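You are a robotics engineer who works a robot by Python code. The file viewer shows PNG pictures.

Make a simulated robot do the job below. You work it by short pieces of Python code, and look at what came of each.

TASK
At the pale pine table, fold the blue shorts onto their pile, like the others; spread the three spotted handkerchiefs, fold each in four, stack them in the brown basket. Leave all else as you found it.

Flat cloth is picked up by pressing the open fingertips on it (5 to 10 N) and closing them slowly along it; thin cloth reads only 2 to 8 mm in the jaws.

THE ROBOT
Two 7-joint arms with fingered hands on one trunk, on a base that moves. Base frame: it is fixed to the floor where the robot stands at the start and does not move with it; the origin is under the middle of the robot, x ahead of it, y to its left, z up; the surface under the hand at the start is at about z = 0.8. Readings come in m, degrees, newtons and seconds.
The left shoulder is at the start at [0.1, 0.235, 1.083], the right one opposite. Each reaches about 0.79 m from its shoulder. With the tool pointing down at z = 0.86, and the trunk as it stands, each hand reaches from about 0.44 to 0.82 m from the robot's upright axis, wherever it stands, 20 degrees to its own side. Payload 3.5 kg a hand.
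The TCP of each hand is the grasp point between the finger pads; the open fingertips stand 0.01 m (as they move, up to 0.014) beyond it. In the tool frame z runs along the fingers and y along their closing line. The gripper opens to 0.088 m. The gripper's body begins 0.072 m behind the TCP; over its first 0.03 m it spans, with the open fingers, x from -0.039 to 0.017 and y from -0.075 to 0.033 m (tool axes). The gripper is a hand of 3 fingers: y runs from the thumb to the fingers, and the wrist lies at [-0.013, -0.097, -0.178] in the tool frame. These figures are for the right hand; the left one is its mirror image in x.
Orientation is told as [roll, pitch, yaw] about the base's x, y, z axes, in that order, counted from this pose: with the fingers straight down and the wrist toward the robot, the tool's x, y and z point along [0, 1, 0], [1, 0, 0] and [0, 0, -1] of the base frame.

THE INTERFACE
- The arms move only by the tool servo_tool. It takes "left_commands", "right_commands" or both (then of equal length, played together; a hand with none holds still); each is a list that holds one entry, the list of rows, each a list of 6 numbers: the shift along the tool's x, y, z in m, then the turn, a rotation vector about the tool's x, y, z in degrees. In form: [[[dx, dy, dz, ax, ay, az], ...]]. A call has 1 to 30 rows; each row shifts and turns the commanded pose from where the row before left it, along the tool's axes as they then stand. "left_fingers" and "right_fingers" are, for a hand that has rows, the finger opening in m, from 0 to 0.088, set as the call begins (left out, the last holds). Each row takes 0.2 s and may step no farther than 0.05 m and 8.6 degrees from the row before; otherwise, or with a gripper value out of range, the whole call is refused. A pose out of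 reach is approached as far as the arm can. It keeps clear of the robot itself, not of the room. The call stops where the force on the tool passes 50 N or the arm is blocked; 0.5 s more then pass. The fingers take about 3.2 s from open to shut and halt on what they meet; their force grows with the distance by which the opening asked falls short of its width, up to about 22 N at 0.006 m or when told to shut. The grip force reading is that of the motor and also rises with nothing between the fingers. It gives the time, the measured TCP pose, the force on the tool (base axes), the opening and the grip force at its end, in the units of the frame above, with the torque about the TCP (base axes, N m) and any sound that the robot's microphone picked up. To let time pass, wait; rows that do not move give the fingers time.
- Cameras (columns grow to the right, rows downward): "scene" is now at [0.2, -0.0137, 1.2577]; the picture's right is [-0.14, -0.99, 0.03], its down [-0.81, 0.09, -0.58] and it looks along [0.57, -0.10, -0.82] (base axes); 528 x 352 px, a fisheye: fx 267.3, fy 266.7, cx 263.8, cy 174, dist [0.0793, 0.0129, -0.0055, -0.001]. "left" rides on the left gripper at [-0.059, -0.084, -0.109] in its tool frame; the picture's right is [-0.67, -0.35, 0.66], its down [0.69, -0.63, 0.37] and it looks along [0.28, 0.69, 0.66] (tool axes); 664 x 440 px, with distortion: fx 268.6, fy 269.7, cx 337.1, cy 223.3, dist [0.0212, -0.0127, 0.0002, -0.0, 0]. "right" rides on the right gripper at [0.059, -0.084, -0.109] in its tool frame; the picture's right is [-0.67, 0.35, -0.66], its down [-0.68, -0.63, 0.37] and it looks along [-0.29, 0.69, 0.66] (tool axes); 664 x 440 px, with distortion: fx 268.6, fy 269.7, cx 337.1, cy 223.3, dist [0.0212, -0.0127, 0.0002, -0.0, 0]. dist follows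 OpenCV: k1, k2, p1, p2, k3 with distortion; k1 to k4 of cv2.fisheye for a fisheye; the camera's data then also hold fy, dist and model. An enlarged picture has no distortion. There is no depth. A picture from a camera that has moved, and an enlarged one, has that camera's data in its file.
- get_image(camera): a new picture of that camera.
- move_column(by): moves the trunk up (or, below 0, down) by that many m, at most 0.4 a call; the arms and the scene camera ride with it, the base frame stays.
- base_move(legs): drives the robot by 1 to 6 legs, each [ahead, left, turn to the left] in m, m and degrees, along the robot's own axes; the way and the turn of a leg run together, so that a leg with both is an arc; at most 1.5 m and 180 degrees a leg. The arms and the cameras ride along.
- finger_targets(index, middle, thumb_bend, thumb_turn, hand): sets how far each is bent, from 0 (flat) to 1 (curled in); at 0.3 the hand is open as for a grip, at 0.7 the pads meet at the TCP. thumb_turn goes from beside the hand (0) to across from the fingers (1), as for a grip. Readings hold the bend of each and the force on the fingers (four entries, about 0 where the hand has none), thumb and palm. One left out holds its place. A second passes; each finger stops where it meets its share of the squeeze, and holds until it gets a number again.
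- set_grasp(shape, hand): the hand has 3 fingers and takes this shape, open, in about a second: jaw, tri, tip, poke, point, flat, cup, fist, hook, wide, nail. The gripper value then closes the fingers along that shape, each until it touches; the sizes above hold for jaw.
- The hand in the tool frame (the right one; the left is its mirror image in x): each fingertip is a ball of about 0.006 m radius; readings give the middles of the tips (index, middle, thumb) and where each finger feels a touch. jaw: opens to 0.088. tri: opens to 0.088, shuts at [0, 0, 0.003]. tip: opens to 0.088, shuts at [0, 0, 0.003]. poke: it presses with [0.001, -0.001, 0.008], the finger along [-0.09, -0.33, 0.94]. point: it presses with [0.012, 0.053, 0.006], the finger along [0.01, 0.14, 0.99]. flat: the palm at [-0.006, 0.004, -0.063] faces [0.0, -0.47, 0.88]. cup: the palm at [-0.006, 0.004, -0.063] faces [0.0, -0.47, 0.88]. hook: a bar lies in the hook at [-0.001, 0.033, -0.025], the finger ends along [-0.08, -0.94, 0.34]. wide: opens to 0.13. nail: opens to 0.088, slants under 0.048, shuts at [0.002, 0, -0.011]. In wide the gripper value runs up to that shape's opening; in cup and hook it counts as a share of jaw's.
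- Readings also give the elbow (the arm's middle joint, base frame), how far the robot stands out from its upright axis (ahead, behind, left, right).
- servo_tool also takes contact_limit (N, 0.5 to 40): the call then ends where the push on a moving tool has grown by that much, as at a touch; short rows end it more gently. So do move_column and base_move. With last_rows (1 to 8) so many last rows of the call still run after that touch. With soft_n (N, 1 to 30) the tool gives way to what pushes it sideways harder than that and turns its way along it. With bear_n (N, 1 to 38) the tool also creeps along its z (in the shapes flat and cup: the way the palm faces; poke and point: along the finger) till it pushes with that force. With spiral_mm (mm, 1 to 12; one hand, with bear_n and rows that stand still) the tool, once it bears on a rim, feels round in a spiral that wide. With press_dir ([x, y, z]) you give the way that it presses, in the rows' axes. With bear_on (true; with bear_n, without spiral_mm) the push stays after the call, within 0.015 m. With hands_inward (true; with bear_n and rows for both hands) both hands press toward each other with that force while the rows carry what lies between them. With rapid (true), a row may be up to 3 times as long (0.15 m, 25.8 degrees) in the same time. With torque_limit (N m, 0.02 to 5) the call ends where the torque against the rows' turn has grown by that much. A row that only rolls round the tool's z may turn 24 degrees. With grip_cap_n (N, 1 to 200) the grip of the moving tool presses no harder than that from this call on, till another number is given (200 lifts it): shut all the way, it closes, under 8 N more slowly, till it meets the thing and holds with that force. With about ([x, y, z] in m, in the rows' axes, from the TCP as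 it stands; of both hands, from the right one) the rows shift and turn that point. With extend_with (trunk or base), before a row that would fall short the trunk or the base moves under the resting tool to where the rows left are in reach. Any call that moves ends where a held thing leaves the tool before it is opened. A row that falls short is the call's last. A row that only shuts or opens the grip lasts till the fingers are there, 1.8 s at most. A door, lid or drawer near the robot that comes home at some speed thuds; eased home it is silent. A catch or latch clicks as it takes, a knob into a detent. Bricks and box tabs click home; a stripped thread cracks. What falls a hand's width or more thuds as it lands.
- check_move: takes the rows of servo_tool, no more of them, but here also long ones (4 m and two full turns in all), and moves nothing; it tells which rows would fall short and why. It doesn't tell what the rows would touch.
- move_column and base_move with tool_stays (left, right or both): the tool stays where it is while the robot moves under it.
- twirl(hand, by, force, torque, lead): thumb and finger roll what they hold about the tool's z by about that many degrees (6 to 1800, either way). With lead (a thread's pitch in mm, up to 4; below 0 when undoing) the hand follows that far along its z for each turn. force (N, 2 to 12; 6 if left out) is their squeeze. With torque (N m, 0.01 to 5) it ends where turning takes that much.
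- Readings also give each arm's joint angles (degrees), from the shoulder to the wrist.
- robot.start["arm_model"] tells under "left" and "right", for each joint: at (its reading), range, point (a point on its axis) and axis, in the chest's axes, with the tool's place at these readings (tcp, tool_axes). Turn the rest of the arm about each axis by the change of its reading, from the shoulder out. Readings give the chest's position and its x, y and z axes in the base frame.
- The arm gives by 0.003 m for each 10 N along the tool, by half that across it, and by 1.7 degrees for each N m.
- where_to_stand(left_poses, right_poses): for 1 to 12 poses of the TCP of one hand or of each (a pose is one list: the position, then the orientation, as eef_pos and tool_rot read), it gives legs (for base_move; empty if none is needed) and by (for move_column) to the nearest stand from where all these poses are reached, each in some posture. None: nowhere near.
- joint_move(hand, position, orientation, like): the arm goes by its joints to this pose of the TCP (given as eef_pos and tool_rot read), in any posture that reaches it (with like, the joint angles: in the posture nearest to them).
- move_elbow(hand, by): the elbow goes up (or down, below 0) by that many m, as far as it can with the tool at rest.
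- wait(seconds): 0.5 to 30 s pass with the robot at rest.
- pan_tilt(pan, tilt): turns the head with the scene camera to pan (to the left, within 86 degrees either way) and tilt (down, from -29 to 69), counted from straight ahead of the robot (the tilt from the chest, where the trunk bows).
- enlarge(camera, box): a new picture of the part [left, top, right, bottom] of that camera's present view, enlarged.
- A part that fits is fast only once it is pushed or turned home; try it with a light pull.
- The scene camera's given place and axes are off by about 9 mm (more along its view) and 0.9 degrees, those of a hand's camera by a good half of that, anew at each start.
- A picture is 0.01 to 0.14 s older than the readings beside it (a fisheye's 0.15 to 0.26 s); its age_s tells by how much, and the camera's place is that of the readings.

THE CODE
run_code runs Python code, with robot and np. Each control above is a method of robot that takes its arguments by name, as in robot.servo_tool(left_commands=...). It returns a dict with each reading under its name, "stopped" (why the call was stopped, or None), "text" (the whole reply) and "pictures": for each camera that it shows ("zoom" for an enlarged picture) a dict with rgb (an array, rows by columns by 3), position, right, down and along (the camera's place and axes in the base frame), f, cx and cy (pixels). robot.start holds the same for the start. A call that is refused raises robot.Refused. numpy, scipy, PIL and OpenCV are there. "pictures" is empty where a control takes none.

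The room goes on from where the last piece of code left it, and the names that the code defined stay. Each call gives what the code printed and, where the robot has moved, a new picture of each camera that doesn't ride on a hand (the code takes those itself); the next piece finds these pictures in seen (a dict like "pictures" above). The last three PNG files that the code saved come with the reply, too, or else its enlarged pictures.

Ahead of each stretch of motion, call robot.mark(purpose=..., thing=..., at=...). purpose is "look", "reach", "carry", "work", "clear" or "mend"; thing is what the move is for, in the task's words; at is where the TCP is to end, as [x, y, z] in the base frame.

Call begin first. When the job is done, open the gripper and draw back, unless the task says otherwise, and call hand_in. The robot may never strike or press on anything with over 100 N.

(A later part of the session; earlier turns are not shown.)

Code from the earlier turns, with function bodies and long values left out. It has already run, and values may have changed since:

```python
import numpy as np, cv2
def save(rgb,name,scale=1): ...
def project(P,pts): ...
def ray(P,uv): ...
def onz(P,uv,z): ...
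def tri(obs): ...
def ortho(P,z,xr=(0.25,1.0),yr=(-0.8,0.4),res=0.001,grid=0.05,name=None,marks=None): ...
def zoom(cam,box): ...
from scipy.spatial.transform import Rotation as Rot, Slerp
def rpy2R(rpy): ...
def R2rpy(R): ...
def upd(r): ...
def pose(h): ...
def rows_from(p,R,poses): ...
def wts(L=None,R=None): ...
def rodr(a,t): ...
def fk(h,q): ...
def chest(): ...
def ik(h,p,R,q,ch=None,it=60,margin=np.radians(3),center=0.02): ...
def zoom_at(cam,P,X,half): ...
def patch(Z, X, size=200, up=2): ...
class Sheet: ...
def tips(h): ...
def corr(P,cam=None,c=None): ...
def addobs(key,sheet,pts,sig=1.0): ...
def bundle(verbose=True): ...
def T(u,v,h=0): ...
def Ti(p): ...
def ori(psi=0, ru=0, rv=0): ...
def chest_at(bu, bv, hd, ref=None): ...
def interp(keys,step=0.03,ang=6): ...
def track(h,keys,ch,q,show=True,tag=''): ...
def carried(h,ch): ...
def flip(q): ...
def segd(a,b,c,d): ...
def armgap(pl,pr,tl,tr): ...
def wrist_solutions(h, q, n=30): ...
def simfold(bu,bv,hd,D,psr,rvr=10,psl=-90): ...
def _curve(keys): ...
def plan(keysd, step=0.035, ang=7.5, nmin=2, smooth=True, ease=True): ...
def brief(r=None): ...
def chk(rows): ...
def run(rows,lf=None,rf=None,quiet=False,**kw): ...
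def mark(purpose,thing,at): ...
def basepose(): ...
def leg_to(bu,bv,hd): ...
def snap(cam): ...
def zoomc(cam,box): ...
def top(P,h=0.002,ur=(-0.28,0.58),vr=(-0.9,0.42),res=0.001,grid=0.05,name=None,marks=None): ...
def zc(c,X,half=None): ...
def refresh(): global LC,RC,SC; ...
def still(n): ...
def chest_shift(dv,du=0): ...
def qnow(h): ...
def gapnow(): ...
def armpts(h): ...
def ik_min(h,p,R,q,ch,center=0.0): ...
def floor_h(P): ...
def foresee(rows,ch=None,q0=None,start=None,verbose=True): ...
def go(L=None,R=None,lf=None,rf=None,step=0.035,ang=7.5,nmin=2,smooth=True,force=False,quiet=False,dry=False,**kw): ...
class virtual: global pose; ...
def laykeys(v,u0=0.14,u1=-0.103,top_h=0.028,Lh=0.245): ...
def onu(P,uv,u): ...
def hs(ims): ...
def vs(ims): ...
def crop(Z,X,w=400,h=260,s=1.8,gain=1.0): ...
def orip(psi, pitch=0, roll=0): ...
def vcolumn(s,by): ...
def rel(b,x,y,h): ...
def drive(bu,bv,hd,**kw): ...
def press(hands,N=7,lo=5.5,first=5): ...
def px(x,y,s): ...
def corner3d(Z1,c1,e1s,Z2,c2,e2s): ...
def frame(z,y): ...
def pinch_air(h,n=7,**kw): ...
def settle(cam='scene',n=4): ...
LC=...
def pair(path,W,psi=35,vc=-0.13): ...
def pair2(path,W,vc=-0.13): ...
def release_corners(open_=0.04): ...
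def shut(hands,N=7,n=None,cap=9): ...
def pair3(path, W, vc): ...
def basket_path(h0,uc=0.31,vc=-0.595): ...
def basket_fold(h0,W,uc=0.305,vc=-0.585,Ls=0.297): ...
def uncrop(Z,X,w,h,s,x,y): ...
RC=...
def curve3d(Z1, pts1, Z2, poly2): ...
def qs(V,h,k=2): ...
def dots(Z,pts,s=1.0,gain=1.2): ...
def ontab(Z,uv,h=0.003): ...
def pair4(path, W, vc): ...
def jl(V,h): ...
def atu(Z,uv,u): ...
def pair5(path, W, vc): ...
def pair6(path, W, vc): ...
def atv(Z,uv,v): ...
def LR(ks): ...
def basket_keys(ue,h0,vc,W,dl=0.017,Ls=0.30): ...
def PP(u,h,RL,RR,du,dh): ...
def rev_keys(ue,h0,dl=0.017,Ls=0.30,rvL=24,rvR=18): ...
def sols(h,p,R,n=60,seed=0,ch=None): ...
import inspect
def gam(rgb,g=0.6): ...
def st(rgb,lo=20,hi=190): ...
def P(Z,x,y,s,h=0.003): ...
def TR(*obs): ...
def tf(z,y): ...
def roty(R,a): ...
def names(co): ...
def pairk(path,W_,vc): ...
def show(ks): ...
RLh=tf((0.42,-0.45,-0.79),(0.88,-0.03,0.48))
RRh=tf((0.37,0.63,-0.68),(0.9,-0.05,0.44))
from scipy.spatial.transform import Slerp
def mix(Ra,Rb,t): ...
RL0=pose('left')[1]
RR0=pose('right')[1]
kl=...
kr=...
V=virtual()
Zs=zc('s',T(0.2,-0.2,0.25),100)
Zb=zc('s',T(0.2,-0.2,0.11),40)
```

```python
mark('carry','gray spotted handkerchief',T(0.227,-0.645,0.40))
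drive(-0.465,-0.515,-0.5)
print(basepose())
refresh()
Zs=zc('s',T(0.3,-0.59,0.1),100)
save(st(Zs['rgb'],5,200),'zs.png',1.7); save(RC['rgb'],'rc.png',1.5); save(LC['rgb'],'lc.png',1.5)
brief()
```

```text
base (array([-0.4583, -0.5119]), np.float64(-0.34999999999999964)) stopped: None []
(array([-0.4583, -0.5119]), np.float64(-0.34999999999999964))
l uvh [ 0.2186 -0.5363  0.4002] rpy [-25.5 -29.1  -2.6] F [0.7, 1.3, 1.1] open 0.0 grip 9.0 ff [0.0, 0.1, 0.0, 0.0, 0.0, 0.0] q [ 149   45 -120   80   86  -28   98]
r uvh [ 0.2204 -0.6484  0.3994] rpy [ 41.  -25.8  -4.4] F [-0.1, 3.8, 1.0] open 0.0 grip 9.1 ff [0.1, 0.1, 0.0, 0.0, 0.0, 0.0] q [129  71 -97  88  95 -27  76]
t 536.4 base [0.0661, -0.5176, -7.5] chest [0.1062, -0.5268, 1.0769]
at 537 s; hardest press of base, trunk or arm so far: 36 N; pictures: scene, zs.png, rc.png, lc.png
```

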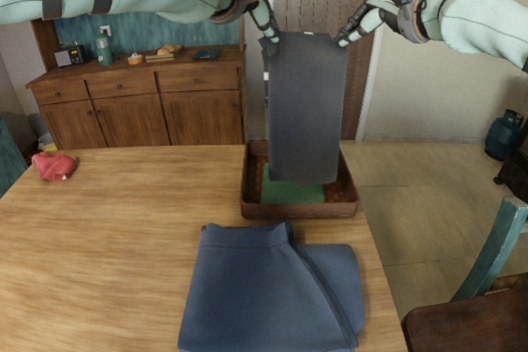

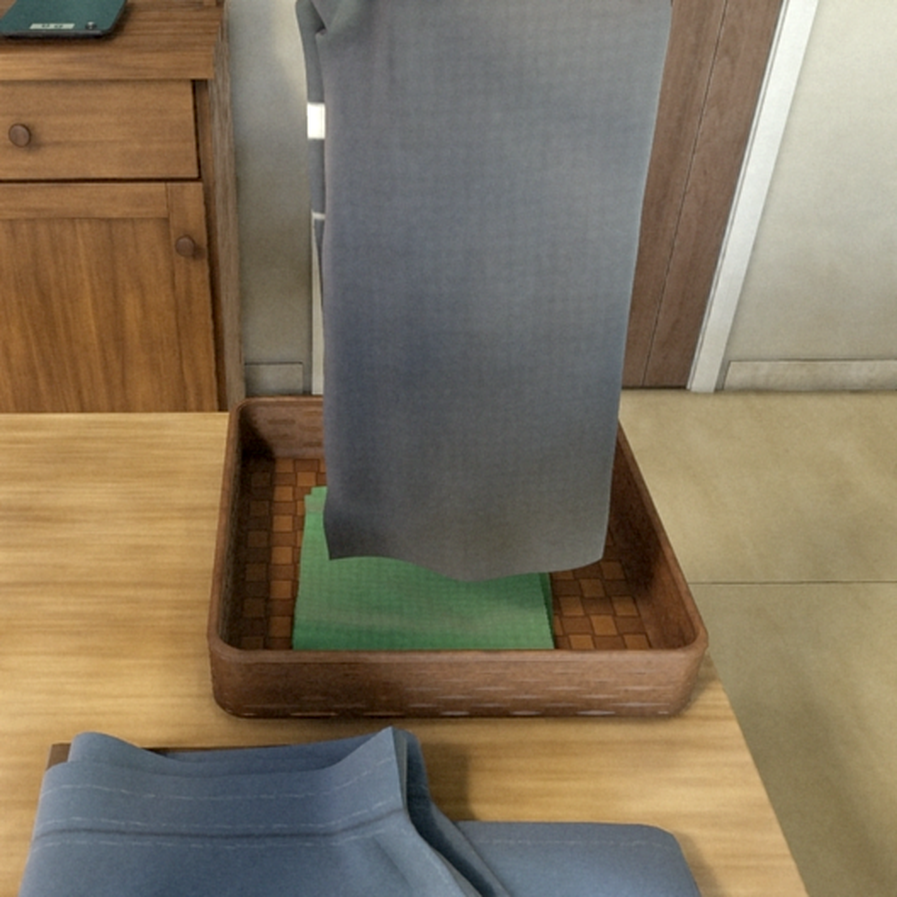

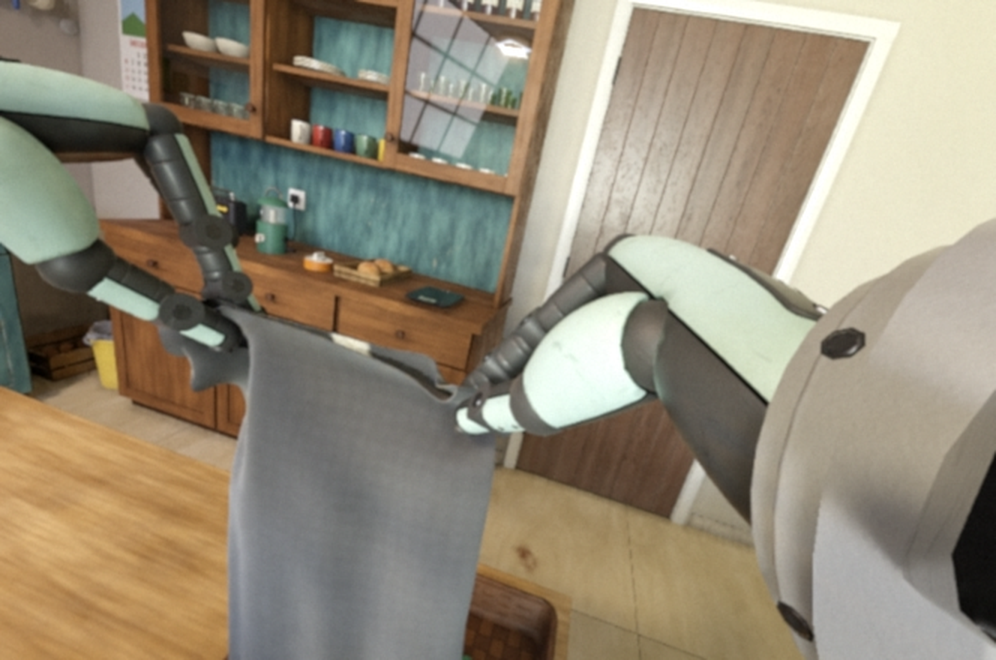

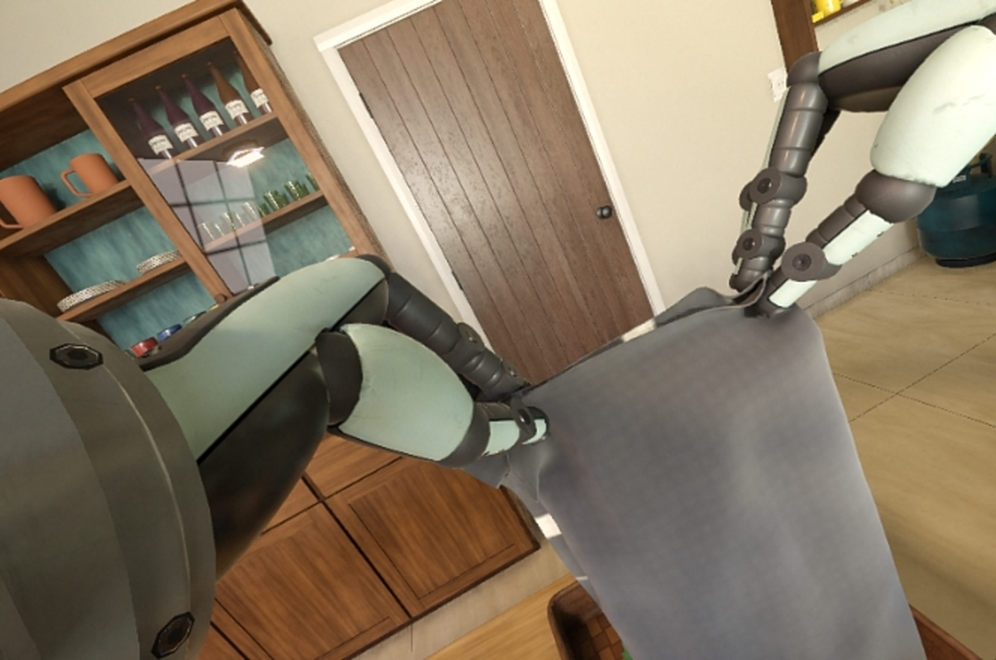

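```python
print([P(Zs,x,y,1.7,0.016).tolist() for x,y in [(293,648),(305,495),(553,645),(548,580)]])
print([np.round(atu(Zs,px(x,y,1.7),0.222),3).tolist() for x,y in [(330,559),(475,581),(603,560),(325,250),(637,250)]])
vcb=-0.585; W=0.112
h0=0.018
hang,outk,back=rev_keys(0.366,h0,dl=0.006,Ls=0.30)
for part in (hang,outk,back): print('--'); show(part)
V=virtual()
for part in (hang,outk,back):
    a_,b_=LR(part) if isinstance(LR(part),tuple) else (LR(part)['L'],LR(part)['R'])
    V.go(L=a_,R=b_)
a_,b_=LR(hang) if isinstance(LR(hang),tuple) else (LR(hang)['L'],LR(hang)['R'])
go(L=a_,R=b_,dry=True)
```

```text
[[0.2246, -0.5089, 0.016], [0.3778, -0.5164, 0.016], [0.2259, -0.6658, 0.016], [0.285, -0.6732, 0.016]]
[[0.222, -0.531, 0.089], [0.222, -0.613, 0.071], [0.222, -0.683, 0.087], [0.222, -0.527, 0.272], [0.222, -0.668, 0.271]]
--
[([0.383, -0.529, 0.335], [0.56, -0.44, -0.7], [0.78, -0.01, 0.63]), ([0.386, -0.641, 0.329], [0.5, 0.63, -0.6], [0.81, -0.09, 0.58])]
--
[([0.37, -0.529, 0.317], [0.54, -0.44, -0.72], [0.8, -0.02, 0.61]), ([0.373, -0.641, 0.311], [0.47, 0.64, -0.61], [0.83, -0.08, 0.55])]
[([0.332, -0.529, 0.303], [0.47, -0.45, -0.76], [0.85, -0.02, 0.53]), ([0.334, -0.641, 0.297], [0.41, 0.64, -0.64], [0.87, -0.07, 0.49])]
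[([0.295, -0.529, 0.279], [0.39, -0.46, -0.8], [0.89, -0.03, 0.45]), ([0.297, -0.641, 0.273], [0.34, 0.65, -0.68], [0.91, -0.05, 0.41])]
[([0.252, -0.529, 0.244], [0.31, -0.46, -0.83], [0.93, -0.03, 0.37]), ([0.254, -0.641, 0.238], [0.27, 0.66, -0.7], [0.95, -0.05, 0.31])]
[([0.22, -0.529, 0.216], [0.25, -0.45, -0.86], [0.95, -0.03, 0.29]), ([0.221, -0.641, 0.21], [0.21, 0.66, -0.72], [0.97, -0.05, 0.23])]
[([0.206, -0.529, 0.188], [0.22, -0.43, -0.87], [0.96, -0.04, 0.26]), ([0.206, -0.641, 0.182], [0.17, 0.66, -0.73], [0.98, -0.07, 0.17])]
[([0.208, -0.529, 0.165], [0.2, -0.42, -0.89], [0.97, -0.05, 0.24]), ([0.208, -0.641, 0.159], [0.16, 0.67, -0.73], [0.99, -0.09, 0.14])]
--
[([0.246, -0.529, 0.148], [0.24, -0.37, -0.9], [0.95, -0.08, 0.29]), ([0.241, -0.641, 0.143], [0.17, 0.65, -0.74], [0.98, -0.13, 0.12])]
[([0.296, -0.529, 0.116], [0.32, -0.3, -0.9], [0.92, -0.13, 0.37]), ([0.286, -0.641, 0.113], [0.22, 0.62, -0.75], [0.97, -0.19, 0.13])]
[([0.332, -0.529, 0.076], [0.4, -0.23, -0.88], [0.87, -0.19, 0.45]), ([0.327, -0.641, 0.074], [0.29, 0.58, -0.76], [0.95, -0.23, 0.18])]
foresee {'left': {'arm': 0.266, 'cam': 0.308, 'err': np.float64(0.007), 'q': [116, 15, -89, 11, 114, -20, 24], 'elb': [-0.07, -0.36, 0.34]}, 'right': {'arm': 0.286, 'cam': 0.308, 'err': np.float64(0.0), 'q': [105, 31, -55, 19, 126, -30, -3], 'elb': [-0.06, -0.77, 0.33]}} gap 0.076
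foresee {'left': {'arm': 0.234, 'cam': 0.204, 'err': np.float64(0.004), 'q': [126, 41, -117, 87, 60, -30, 123], 'elb': [-0.09, -0.24, 0.42]}, 'right': {'arm': 0.262, 'cam': 0.207, 'err': np.float64(0.0), 'q': [106, 66, -99, 93, 68, -18, 100], 'elb': [-0.13, -0.93, 0.35]}} gap 0.076
foresee {'left': {'arm': 0.118, 'cam': 0.073, 'err': np.float64(0.0), 'q': [109, 17, -125, 39, 55, -13, 103], 'elb': [-0.06, -0.33, 0.29]}, 'right': {'arm': 0.114, 'cam': 0.108, 'err': np.float64(0.0), 'q': [100, 41, -107, 53, 80, -9, 86], 'elb': [-0.07, -0.83, 0.29]}} gap 0.059
foresee {'left': {'arm': 0.266, 'cam': 0.308, 'err': np.float64(0.007), 'q': [116, 15, -89, 11, 114, -20, 24], 'elb': [-0.07, -0.36, 0.34]}, 'right': {'arm': 0.286, 'cam': 0.308, 'err': np.float64(0.0), 'q': [105, 31, -55, 19, 126, -30, -3], 'elb': [-0.06, -0.77, 0.33]}} gap 0.076
7 rows: left hand would fall short: row 7 (row 7: the arm is stretched; short by 0.01 m and 1.0 degrees; the last pose is in reach with the trunk moved by -0.05 m; with extend_with the robot looks for a place from which the rows are in reach)
at 538 s; hardest press of base, trunk or arm so far: 36 N; pictures: scene
```

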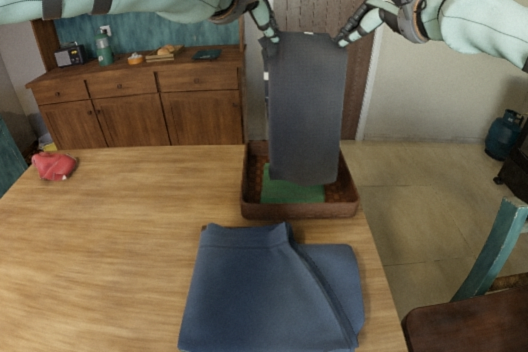

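```python
hang,outk,back=basket_keys(0.214,h0,-0.585,0.112,dl=0.006,Ls=0.30)
for part in (hang,outk,back): print('--'); show(part)
print(type(LR(hang)))
```

```text
--
[([0.197, -0.529, 0.333], [0.45, -0.45, -0.77], [0.87, 0.02, 0.5]), ([0.202, -0.641, 0.327], [0.4, 0.65, -0.65], [0.83, 0.04, 0.55])]
--
[([0.21, -0.529, 0.317], [0.47, -0.45, -0.76], [0.86, 0.03, 0.51]), ([0.215, -0.641, 0.311], [0.41, 0.64, -0.64], [0.82, 0.04, 0.57])]
[([0.248, -0.529, 0.303], [0.49, -0.45, -0.75], [0.84, 0.02, 0.55]), ([0.253, -0.641, 0.297], [0.44, 0.63, -0.64], [0.81, 0.03, 0.59])]
[([0.285, -0.529, 0.279], [0.54, -0.44, -0.72], [0.8, -0.0, 0.6]), ([0.289, -0.641, 0.273], [0.49, 0.61, -0.63], [0.78, 0.02, 0.63])]
[([0.328, -0.529, 0.244], [0.59, -0.44, -0.68], [0.75, -0.0, 0.66]), ([0.331, -0.641, 0.238], [0.54, 0.57, -0.61], [0.73, 0.03, 0.68])]
[([0.36, -0.529, 0.216], [0.62, -0.43, -0.66], [0.73, -0.01, 0.69]), ([0.363, -0.641, 0.21], [0.57, 0.54, -0.61], [0.7, 0.05, 0.71])]
[([0.366, -0.529, 0.188], [0.62, -0.42, -0.67], [0.72, -0.03, 0.69]), ([0.369, -0.641, 0.182], [0.59, 0.52, -0.62], [0.69, 0.06, 0.72])]
--
[([0.362, -0.529, 0.163], [0.62, -0.4, -0.67], [0.72, -0.06, 0.7]), ([0.366, -0.641, 0.158], [0.6, 0.48, -0.65], [0.69, 0.1, 0.72])]
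[([0.329, -0.529, 0.145], [0.57, -0.34, -0.75], [0.76, -0.12, 0.64]), ([0.336, -0.641, 0.14], [0.52, 0.43, -0.74], [0.72, 0.25, 0.65])]
[([0.284, -0.529, 0.117], [0.51, -0.26, -0.82], [0.82, -0.15, 0.55]), ([0.295, -0.641, 0.114], [0.44, 0.39, -0.81], [0.71, 0.4, 0.58])]
[([0.244, -0.529, 0.078], [0.45, -0.23, -0.86], [0.86, -0.15, 0.49]), ([0.249, -0.641, 0.076], [0.35, 0.31, -0.88], [0.66, 0.59, 0.47])]
<class 'dict'>
at 538 s; hardest press of base, trunk or arm so far: 36 N; pictures: none, as the robot has not moved
```

```python
def BK(u,h,pt,vc=-0.585,W_=0.112,dl=0.006,leanL=27,leanR=40,du=0.002,hdL=0,hdR=0):
    def o_(lean,hd):
        z=np.array([0,np.sin(np.radians(lean)),-np.cos(np.radians(lean))]); y=np.array([1.,0,0])
        Rz=Rot.from_euler('z',hd,degrees=True).as_matrix(); Rp=Rot.from_euler('y',-pt,degrees=True).as_matrix()
        return tf(Rp@Rz@z,Rp@Rz@y)
    return (T(u,vc+W_/2,h),o_(-leanL,hdL)),(T(u+du,vc-W_/2,h-dl),o_(leanR,hdR))
show([BK(0.232,0.345,12)])
go(**LR([BK(0.238,0.375,20),BK(0.24,0.345,11)]),dry=True)
```

```text
[([0.232, -0.529, 0.345], [0.19, -0.45, -0.87], [0.98, -0.0, 0.21]), ([0.234, -0.641, 0.339], [0.16, 0.64, -0.75], [0.98, 0.0, 0.21])]
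foresee {'left': {'arm': 0.383, 'cam': 0.381, 'err': np.float64(0.0), 'q': [136, 40, -109, 63, 121, -43, 72], 'elb': [-0.11, -0.26, 0.47]}, 'right': {'arm': 0.376, 'cam': 0.372, 'err': np.float64(0.0), 'q': [119, 63, -90, 73, 125, -40, 54], 'elb': [-0.13, -0.9, 0.41]}} gap 0.076
3 rows: every row is in reach
at 538 s; hardest press of base, trunk or arm so far: 36 N; pictures: scene
```

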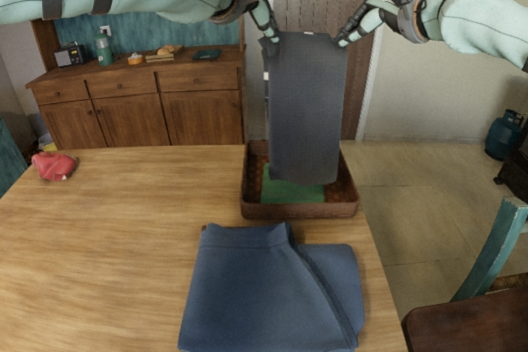

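```python
mark('carry','gray spotted handkerchief',T(0.242,-0.641,0.339))
go(**LR([BK(0.238,0.378,20),BK(0.24,0.345,11)]),step=0.02,ang=5,quiet=True)
refresh()
print(project(LC,np.array([T(0.23,-0.59,0.045)])),project(RC,np.array([T(0.23,-0.59,0.045)])))
Zs=zc('s',T(0.23,-0.59,0.05),45)
Zl=robot.enlarge(camera='left',box=[400,300,610,439])['pictures']['zoom']
Zr=robot.enlarge(camera='right',box=[130,300,340,439])['pictures']['zoom']
save(st(Zs['rgb'],5,200),'zs.png',1.7); save(st(Zr['rgb'],5,200),'zr.png',1.5); save(st(Zl['rgb'],5,220),'zl.png',1.5)
brief()
```

```text
[[472.3612 416.7946]] [[250.5635 447.9401]]
l uvh [ 0.2399 -0.5279  0.3446] rpy [-27.2 -11.   -0.1] F [0.9, 0.1, -0.9] open 0.0 grip 9.1 ff [0.0, 0.0, 0.0, 0.0, 0.0, 0.0] q [ 137   41 -108   65  120  -43   73]
r uvh [ 0.2432 -0.64    0.3391] rpy [ 40.1 -11.    0.1] F [-0.8, 2.4, 1.3] open 0.0 grip 9.4 ff [0.0, 0.0, 0.0, 0.0, 0.1, 0.1] q [119  64 -89  74 124 -41  55]
t 539.7 base [0.0661, -0.5175, -7.5] chest [0.1069, -0.5257, 1.0769]
at 540 s; hardest press of base, trunk or arm so far: 36 N; pictures: scene, zs.png, zr.png, zl.png
```

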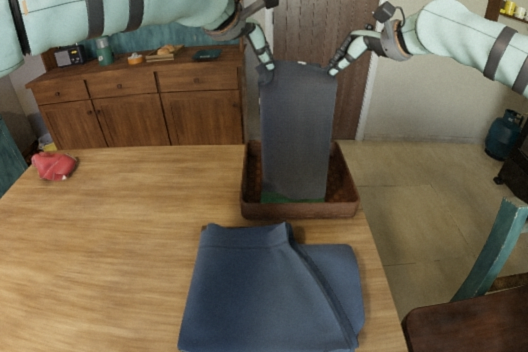

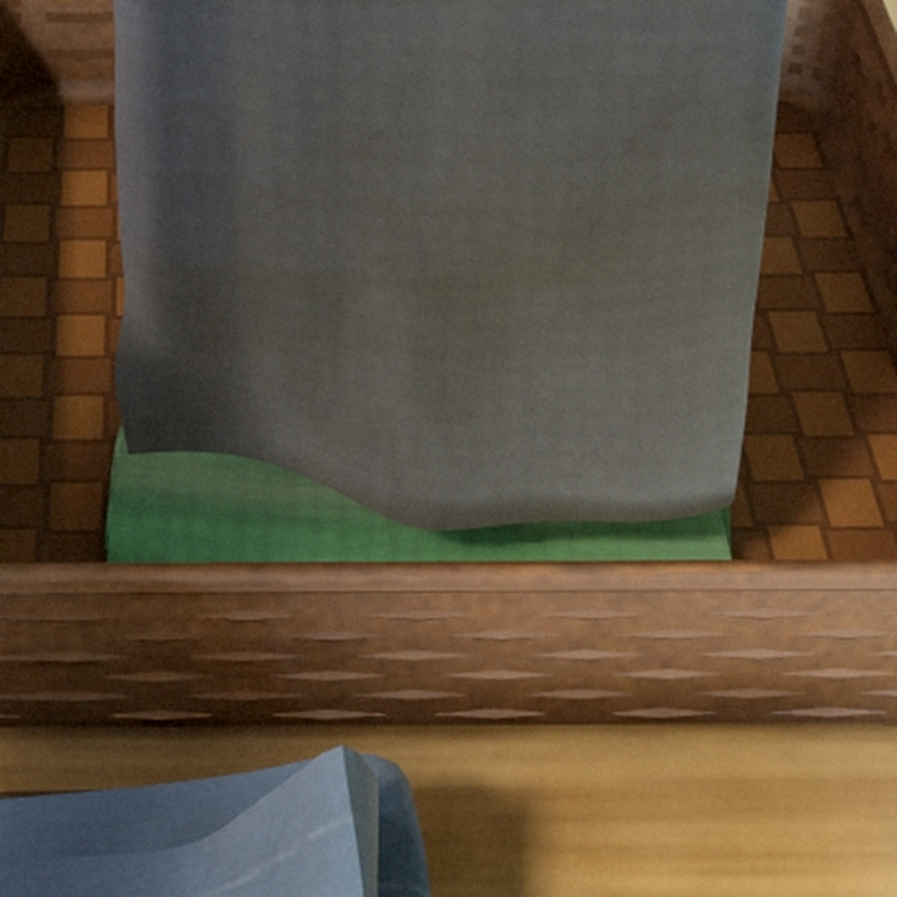

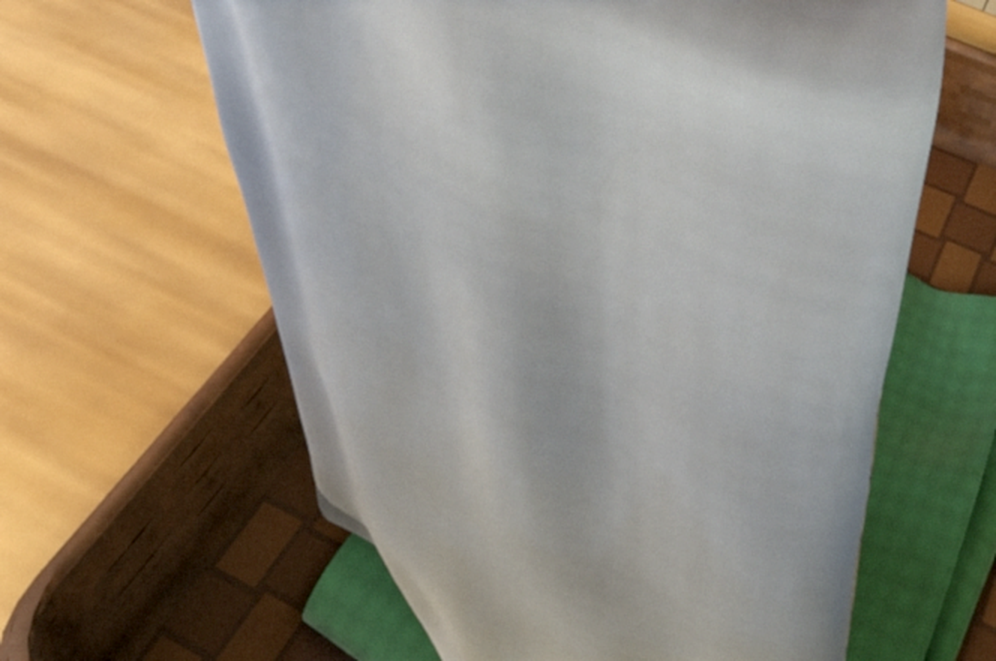

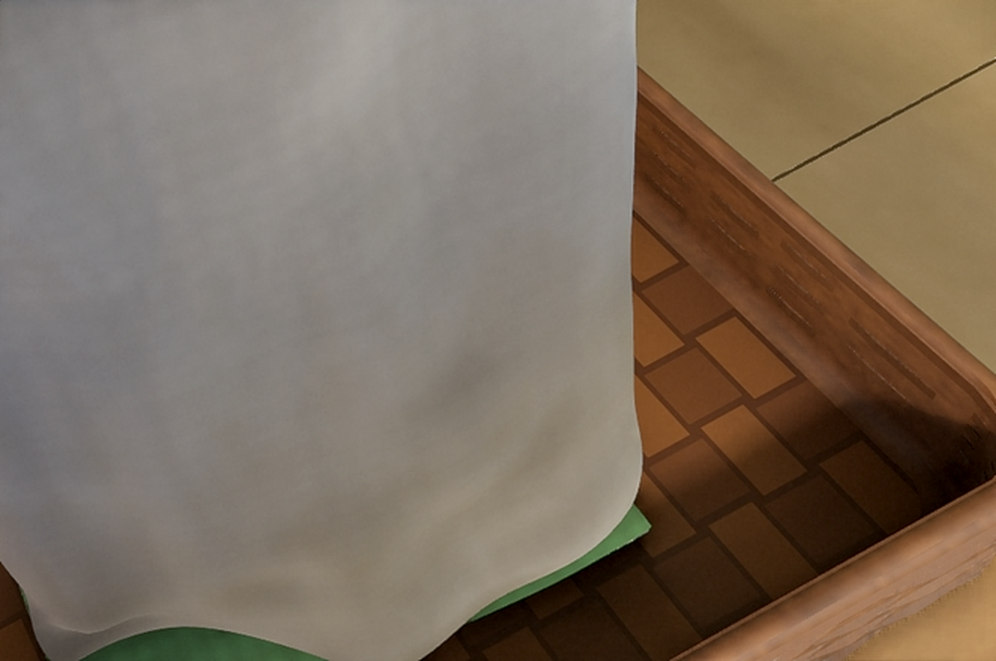

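```python
print('gray bl',TR((Zs,px(127,454,1.7)),(Zr,px(320,515,1.5))))
print('gray bl via L',TR((Zs,px(127,454,1.7)),(Zl,px(55,665,1.5))))
print('gray br',TR((Zs,px(735,497,1.7)),(Zl,px(640,490,1.5))))
for h_ in (0.015,0.025,0.035):
    print(h_,'green nr',P(Zl,650,528,1.5,h_),'green nl',P(Zr,303,618,1.5,h_),'gray bm',P(Zs,440,531,1.7,h_),'br',P(Zs,733,503,1.7,h_),P(Zl,635,503,1.5,h_), 'shadow',P(Zs,520,543,1.7,h_))
Z2=zc('s',T(0.235,-0.63,0.035),20); save(st(Z2['rgb'],5,150),'zs.png',1.7)
```

```text
gray bl (array([ 0.2397, -0.5072,  0.0438]), [[-15.3, -11.4], [8.8, 20.2]])
gray bl via L (array([ 0.2464, -0.5125,  0.0311]), [[-2.6, -0.2], [2.7, -1.2]])
gray br (array([ 0.2191, -0.6611,  0.0406]), [[-2.8, 0.6], [2.8, -1.8]])
0.015 green nr [ 0.2171 -0.6634  0.015 ] green nl [ 0.2307 -0.5007  0.015 ] gray bm [ 0.2341 -0.5934  0.015 ] br [ 0.2438 -0.6699  0.015 ] [ 0.2227 -0.6646  0.015 ] shadow [ 0.2297 -0.6133  0.015 ]
0.025 green nr [ 0.2152 -0.6604  0.025 ] green nl [ 0.2285 -0.5046  0.025 ] gray bm [ 0.224  -0.5917  0.025 ] br [ 0.2334 -0.6666  0.025 ] [ 0.2206 -0.6616  0.025 ] shadow [ 0.2196 -0.6112  0.025 ]
0.035 green nr [ 0.2133 -0.6573  0.035 ] green nl [ 0.2263 -0.5084  0.035 ] gray bm [ 0.2139 -0.5901  0.035 ] br [ 0.2231 -0.6633  0.035 ] [ 0.2186 -0.6585  0.035 ] shadow [ 0.2096 -0.6091  0.035 ]
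at 540 s; hardest press of base, trunk or arm so far: 36 N; pictures: zs.png
```

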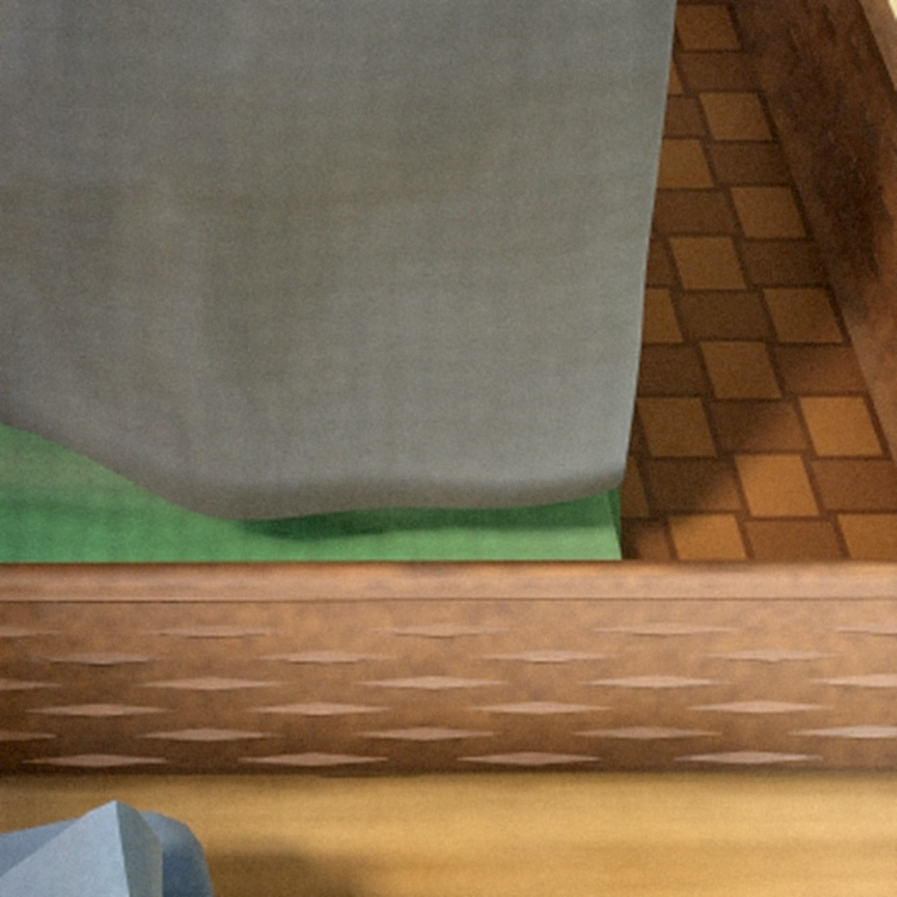

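```python
hang,outk,back=rev_keys(0.366,h0,dl=0.006,Ls=0.30)
def setp(kk,u,h,dl=0.006,du=0.002,vc=-0.585,W_=0.112):
    return (T(u,vc+W_/2,h),kk[0][1]),(T(u+du,vc-W_/2,h-dl),kk[1][1])
H1=[BK(0.30,0.368,30),BK(0.372,0.348,47,leanL=26,leanR=37)]
O1=[BK(0.368,0.318,44,leanL=26,leanR=38),setp(outk[1],0.337,0.297),setp(outk[2],0.297,0.26),setp(outk[3],0.257,0.22),setp(outk[4],0.224,0.187),setp(outk[6],0.214,0.168)]
B1=[setp(back[0],0.25,0.157,du=-0.002),setp(back[1],0.292,0.132,du=-0.004,dl=0.004),setp(back[2],0.322,0.098,du=-0.003,dl=0.002),setp(back[2],0.336,0.07,du=-0.003,dl=0.001)]
go(**LR(H1),step=0.025,dry=True)
V=virtual(); V.go(**LR(H1)); V.go(**LR(O1)); V.go(**LR(B1))
go(**LR(H1+O1),step=0.03,dry=True)
```

```text
foresee {'left': {'arm': 0.311, 'cam': 0.301, 'err': np.float64(0.0), 'q': [121, 24, -110, 34, 47, -10, 105], 'elb': [-0.07, -0.32, 0.37]}, 'right': {'arm': 0.283, 'cam': 0.294, 'err': np.float64(0.0), 'q': [99, 39, -53, 38, 120, -19, -10], 'elb': [-0.07, -0.82, 0.3]}} gap 0.076
9 rows: every row is in reach
foresee {'left': {'arm': 0.311, 'cam': 0.301, 'err': np.float64(0.0), 'q': [121, 24, -110, 34, 47, -10, 105], 'elb': [-0.07, -0.32, 0.37]}, 'right': {'arm': 0.283, 'cam': 0.294, 'err': np.float64(0.0), 'q': [99, 39, -53, 38, 120, -19, -10], 'elb': [-0.07, -0.82, 0.3]}} gap 0.076
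foresee {'left': {'arm': 0.237, 'cam': 0.207, 'err': np.float64(0.0), 'q': [128, 40, -120, 86, 61, -27, 122], 'elb': [-0.09, -0.25, 0.42]}, 'right': {'arm': 0.235, 'cam': 0.21, 'err': np.float64(0.0), 'q': [130, 55, -138, 90, 118, 10, 57], 'elb': [-0.12, -0.87, 0.43]}} gap 0.076
foresee {'left': {'arm': 0.112, 'cam': 0.067, 'err': np.float64(0.0), 'q': [109, 14, -131, 35, 60, -10, 101], 'elb': [-0.06, -0.34, 0.29]}, 'right': {'arm': 0.109, 'cam': 0.103, 'err': np.float64(0.0), 'q': [103, 37, -118, 49, 114, -3, 59], 'elb': [-0.06, -0.81, 0.3]}} gap 0.060
foresee {'left': {'arm': 0.237, 'cam': 0.207, 'err': np.float64(0.0), 'q': [125, 41, -115, 86, 63, -30, 118], 'elb': [-0.08, -0.24, 0.41]}, 'right': {'arm': 0.23, 'cam': 0.21, 'err': np.float64(0.0), 'q': [129, 56, -136, 91, 121, 9, 54], 'elb': [-0.12, -0.87, 0.43]}} gap 0.076
20 rows: every row is in reach
at 540 s; hardest press of base, trunk or arm so far: 36 N; pictures: scene
```

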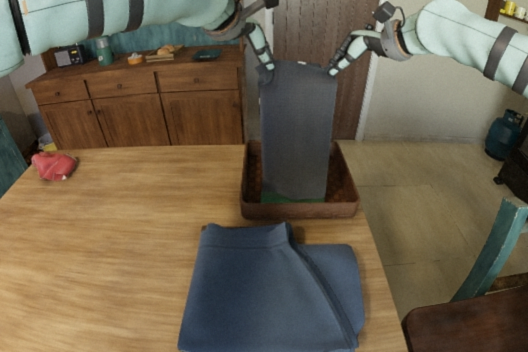

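```python
mark('carry','gray spotted handkerchief',T(0.374,-0.641,0.342))
H1=[BK(0.252,0.364,15),BK(0.31,0.368,32),BK(0.372,0.348,47,leanL=26,leanR=37)]
go(**LR(H1),step=0.02,quiet=True)
refresh()
Zs=zc('s',T(0.35,-0.59,0.04),45)
save(st(Zs['rgb'],5,200),'zs.png',1.7)
brief()
```

```text
l uvh [ 0.3742 -0.5295  0.3493] rpy [-25.6 -46.9  -0.1] F [-0.2, 0.6, -0.9] open 0.0 grip 9.0 ff [0.0, 0.0, 0.0, 0.1, 0.0, 0.0] q [ 121   25 -108   34   48  -11  102]
r uvh [ 0.3726 -0.6418  0.3432] rpy [ 36.7 -47.1   0.1] F [2.5, 2.5, 0.1] open 0.0 grip 9.6 ff [0.0, 0.0, 0.1, 0.1, 0.1, 0.1] q [ 99  41 -56  42 117 -17  -4]
t 543.9 base [0.0661, -0.5175, -7.5] chest [0.1069, -0.5258, 1.0775]
at 545 s; hardest press of base, trunk or arm so far: 36 N; pictures: scene, zs.png
```

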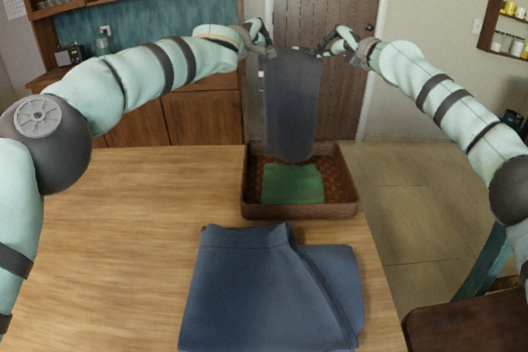

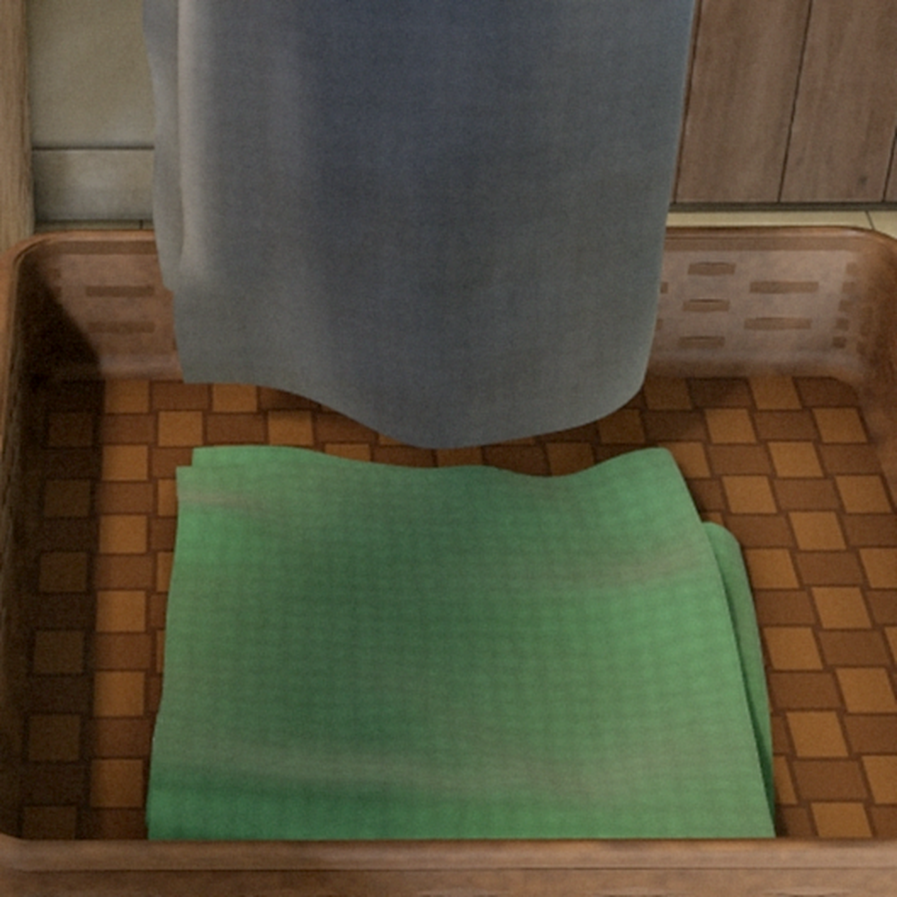

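```python
for n_,(x,y) in dict(bl=(184,382),bm=(435,448),br=(642,388)).items(): print(n_,[P(Zs,x,y,1.7,h_).tolist() for h_ in (0.04,0.05)])
print('green far',[P(Zs,x,y,1.7,0.012).tolist() for x,y in [(195,448),(400,467),(545,477),(665,448)]])
```

```text
bl [[0.3869, -0.5184, 0.04], [0.3727, -0.5184, 0.05]]
bm [[0.3537, -0.5896, 0.04], [0.3403, -0.588, 0.05]]
br [[0.3825, -0.6525, 0.04], [0.3684, -0.6494, 0.05]]
green far [[0.392, -0.5216, 0.012], [0.3818, -0.5829, 0.012], [0.3765, -0.6257, 0.012], [0.3906, -0.6636, 0.012]]
at 545 s; hardest press of base, trunk or arm so far: 36 N; pictures: none, as the robot has not moved
```

```python
mark('work','gray spotted handkerchief',T(0.226,-0.641,0.183))
O1=[BK(0.372,0.316,45,leanL=26,leanR=38),setp(outk[1],0.342,0.292),setp(outk[2],0.30,0.258),setp(outk[3],0.259,0.223)]
go(**LR(O1),step=0.018,quiet=True)
refresh()
Zs=zc('s',T(0.28,-0.59,0.08),60)
save(st(Zs['rgb'],5,200),'zs.png',1.7); save(RC['rgb'],'rc.png',1.5); save(LC['rgb'],'lc.png',1.5)
brief()
```

```text
l uvh [ 0.2574 -0.529   0.2225] rpy [-26.9 -21.8  -1.7] F [2.3, 1.2, 0.7] open 0.0 grip 9.4 ff [0.0, 0.0, 0.1, 0.0, 0.0, 0.0] q [ 123   41 -110   78   59  -28  115]
r uvh [ 0.2616 -0.6408  0.2158] rpy [ 42.3 -18.1  -2.8] F [0.1, 1.6, 2.3] open 0.0 grip 9.6 ff [0.1, 0.1, 0.1, 0.0, 0.0, 0.0] q [ 123   58 -124   81  108    5   56]
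t 549.3 base [0.0661, -0.5175, -7.5] chest [0.1052, -0.5254, 1.0811]
at 550 s; hardest press of base, trunk or arm so far: 36 N; pictures: scene, zs.png, rc.png, lc.png
```

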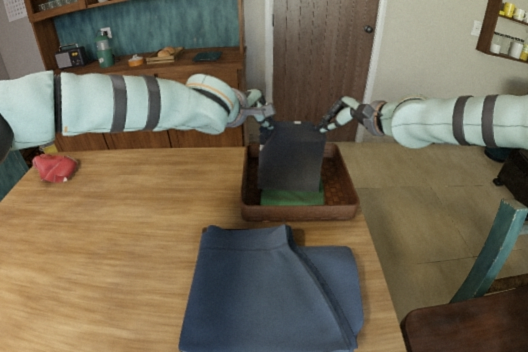

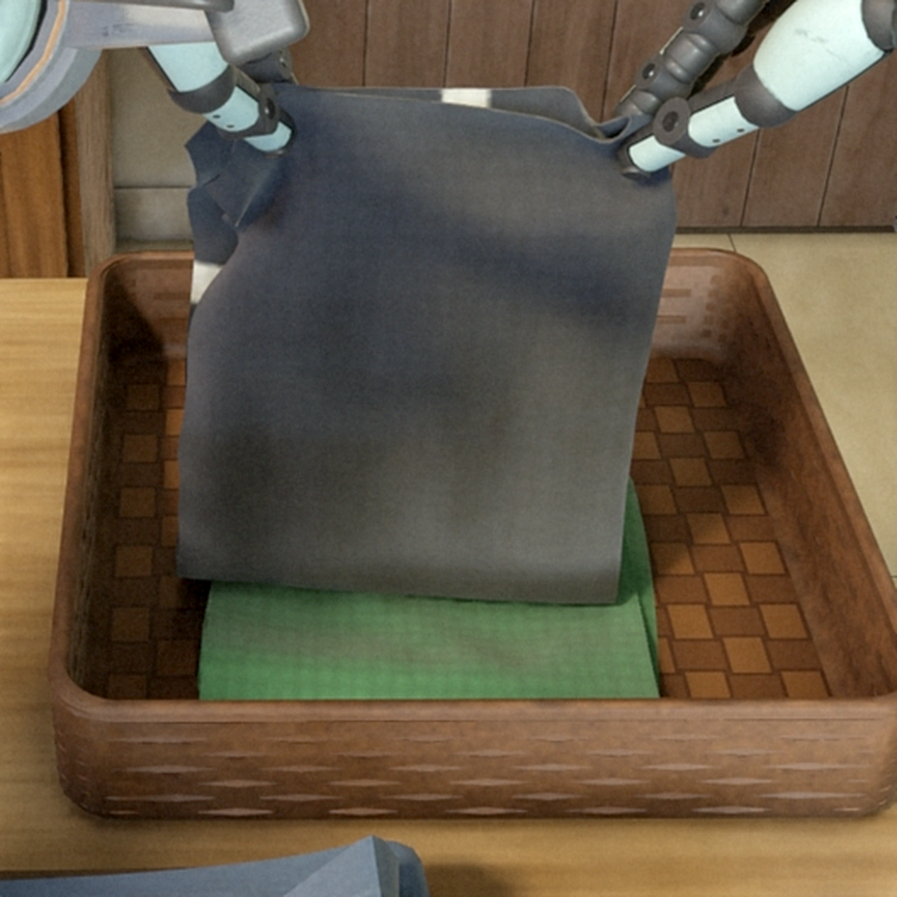

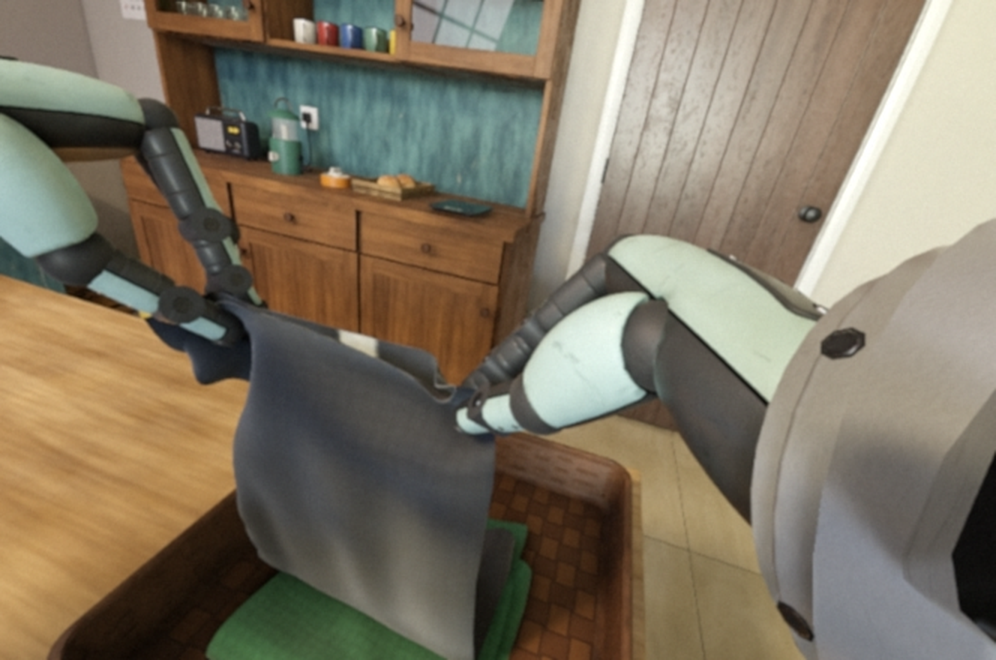

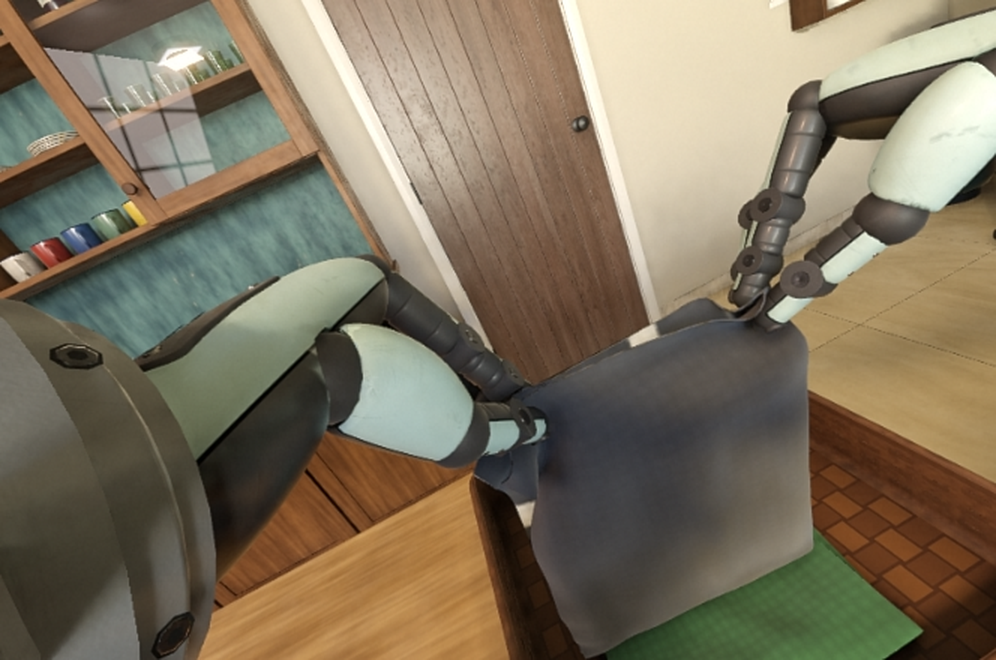

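```python
Zr=robot.enlarge(camera='right',box=[260,325,420,439])['pictures']['zoom']
save(st(Zr['rgb'],5,140),'zr.png',1.5)
print('bend',P(Zs,180,577,1.7,0.022),P(Zs,617,602,1.7,0.022))
```

```text
bend [ 0.2787 -0.5011  0.022 ] [ 0.2641 -0.657   0.022 ]
at 550 s; hardest press of base, trunk or arm so far: 36 N; pictures: zr.png
```

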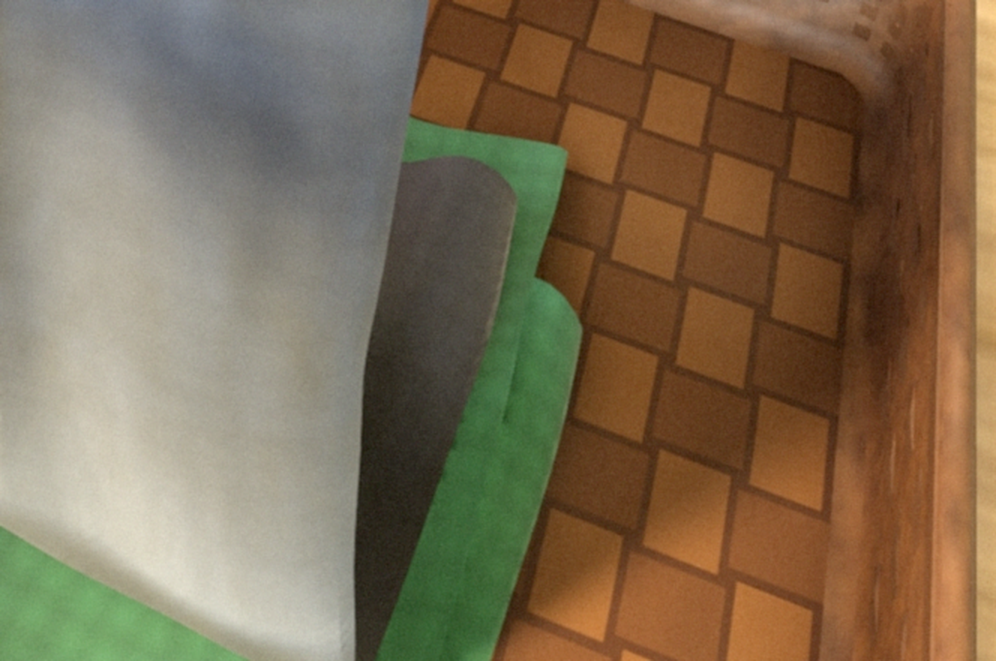

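```python
for x,y in [(402,163),(460,157),(500,175),(515,205),(495,320),(440,480),(380,660),(565,150),(410,118)]:
    print((x,y),[P(Zr,x,y,1.5,h_).tolist() for h_ in (0.014,0.022,0.03)])
Z2=robot.enlarge(camera='right',box=[312,340,362,385])['pictures']['zoom']
save(st(Z2['rgb'],5,110),'zr.png',1.5)
Z3=robot.enlarge(camera='left',box=[320,330,440,439])['pictures']['zoom']
save(st(Z3['rgb'],5,150),'zl.png',1.3)
```

```text
(402, 163) [[0.3727, -0.6246, 0.014], [0.3664, -0.6257, 0.022], [0.36, -0.6268, 0.03]]
(460, 157) [[0.3789, -0.6357, 0.014], [0.3724, -0.6365, 0.022], [0.3659, -0.6373, 0.03]]
(500, 175) [[0.378, -0.6449, 0.014], [0.3715, -0.6455, 0.022], [0.365, -0.6461, 0.03]]
(515, 205) [[0.3723, -0.6498, 0.014], [0.3659, -0.6502, 0.022], [0.3596, -0.6506, 0.03]]
(495, 320) [[0.3464, -0.6526, 0.014], [0.3408, -0.653, 0.022], [0.3352, -0.6533, 0.03]]
(440, 480) [[0.3143, -0.6514, 0.014], [0.3095, -0.6518, 0.022], [0.3048, -0.6522, 0.03]]
(380, 660) [[0.2846, -0.6506, 0.014], [0.2807, -0.651, 0.022], [0.2767, -0.6514, 0.03]]
(565, 150) [[0.3895, -0.6566, 0.014], [0.3827, -0.6568, 0.022], [0.3759, -0.6571, 0.03]]
(410, 118) [[0.3841, -0.6226, 0.014], [0.3775, -0.6237, 0.022], [0.3708, -0.6249, 0.03]]
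at 550 s; hardest press of base, trunk or arm so far: 36 N; pictures: zr.png, zl.png
```

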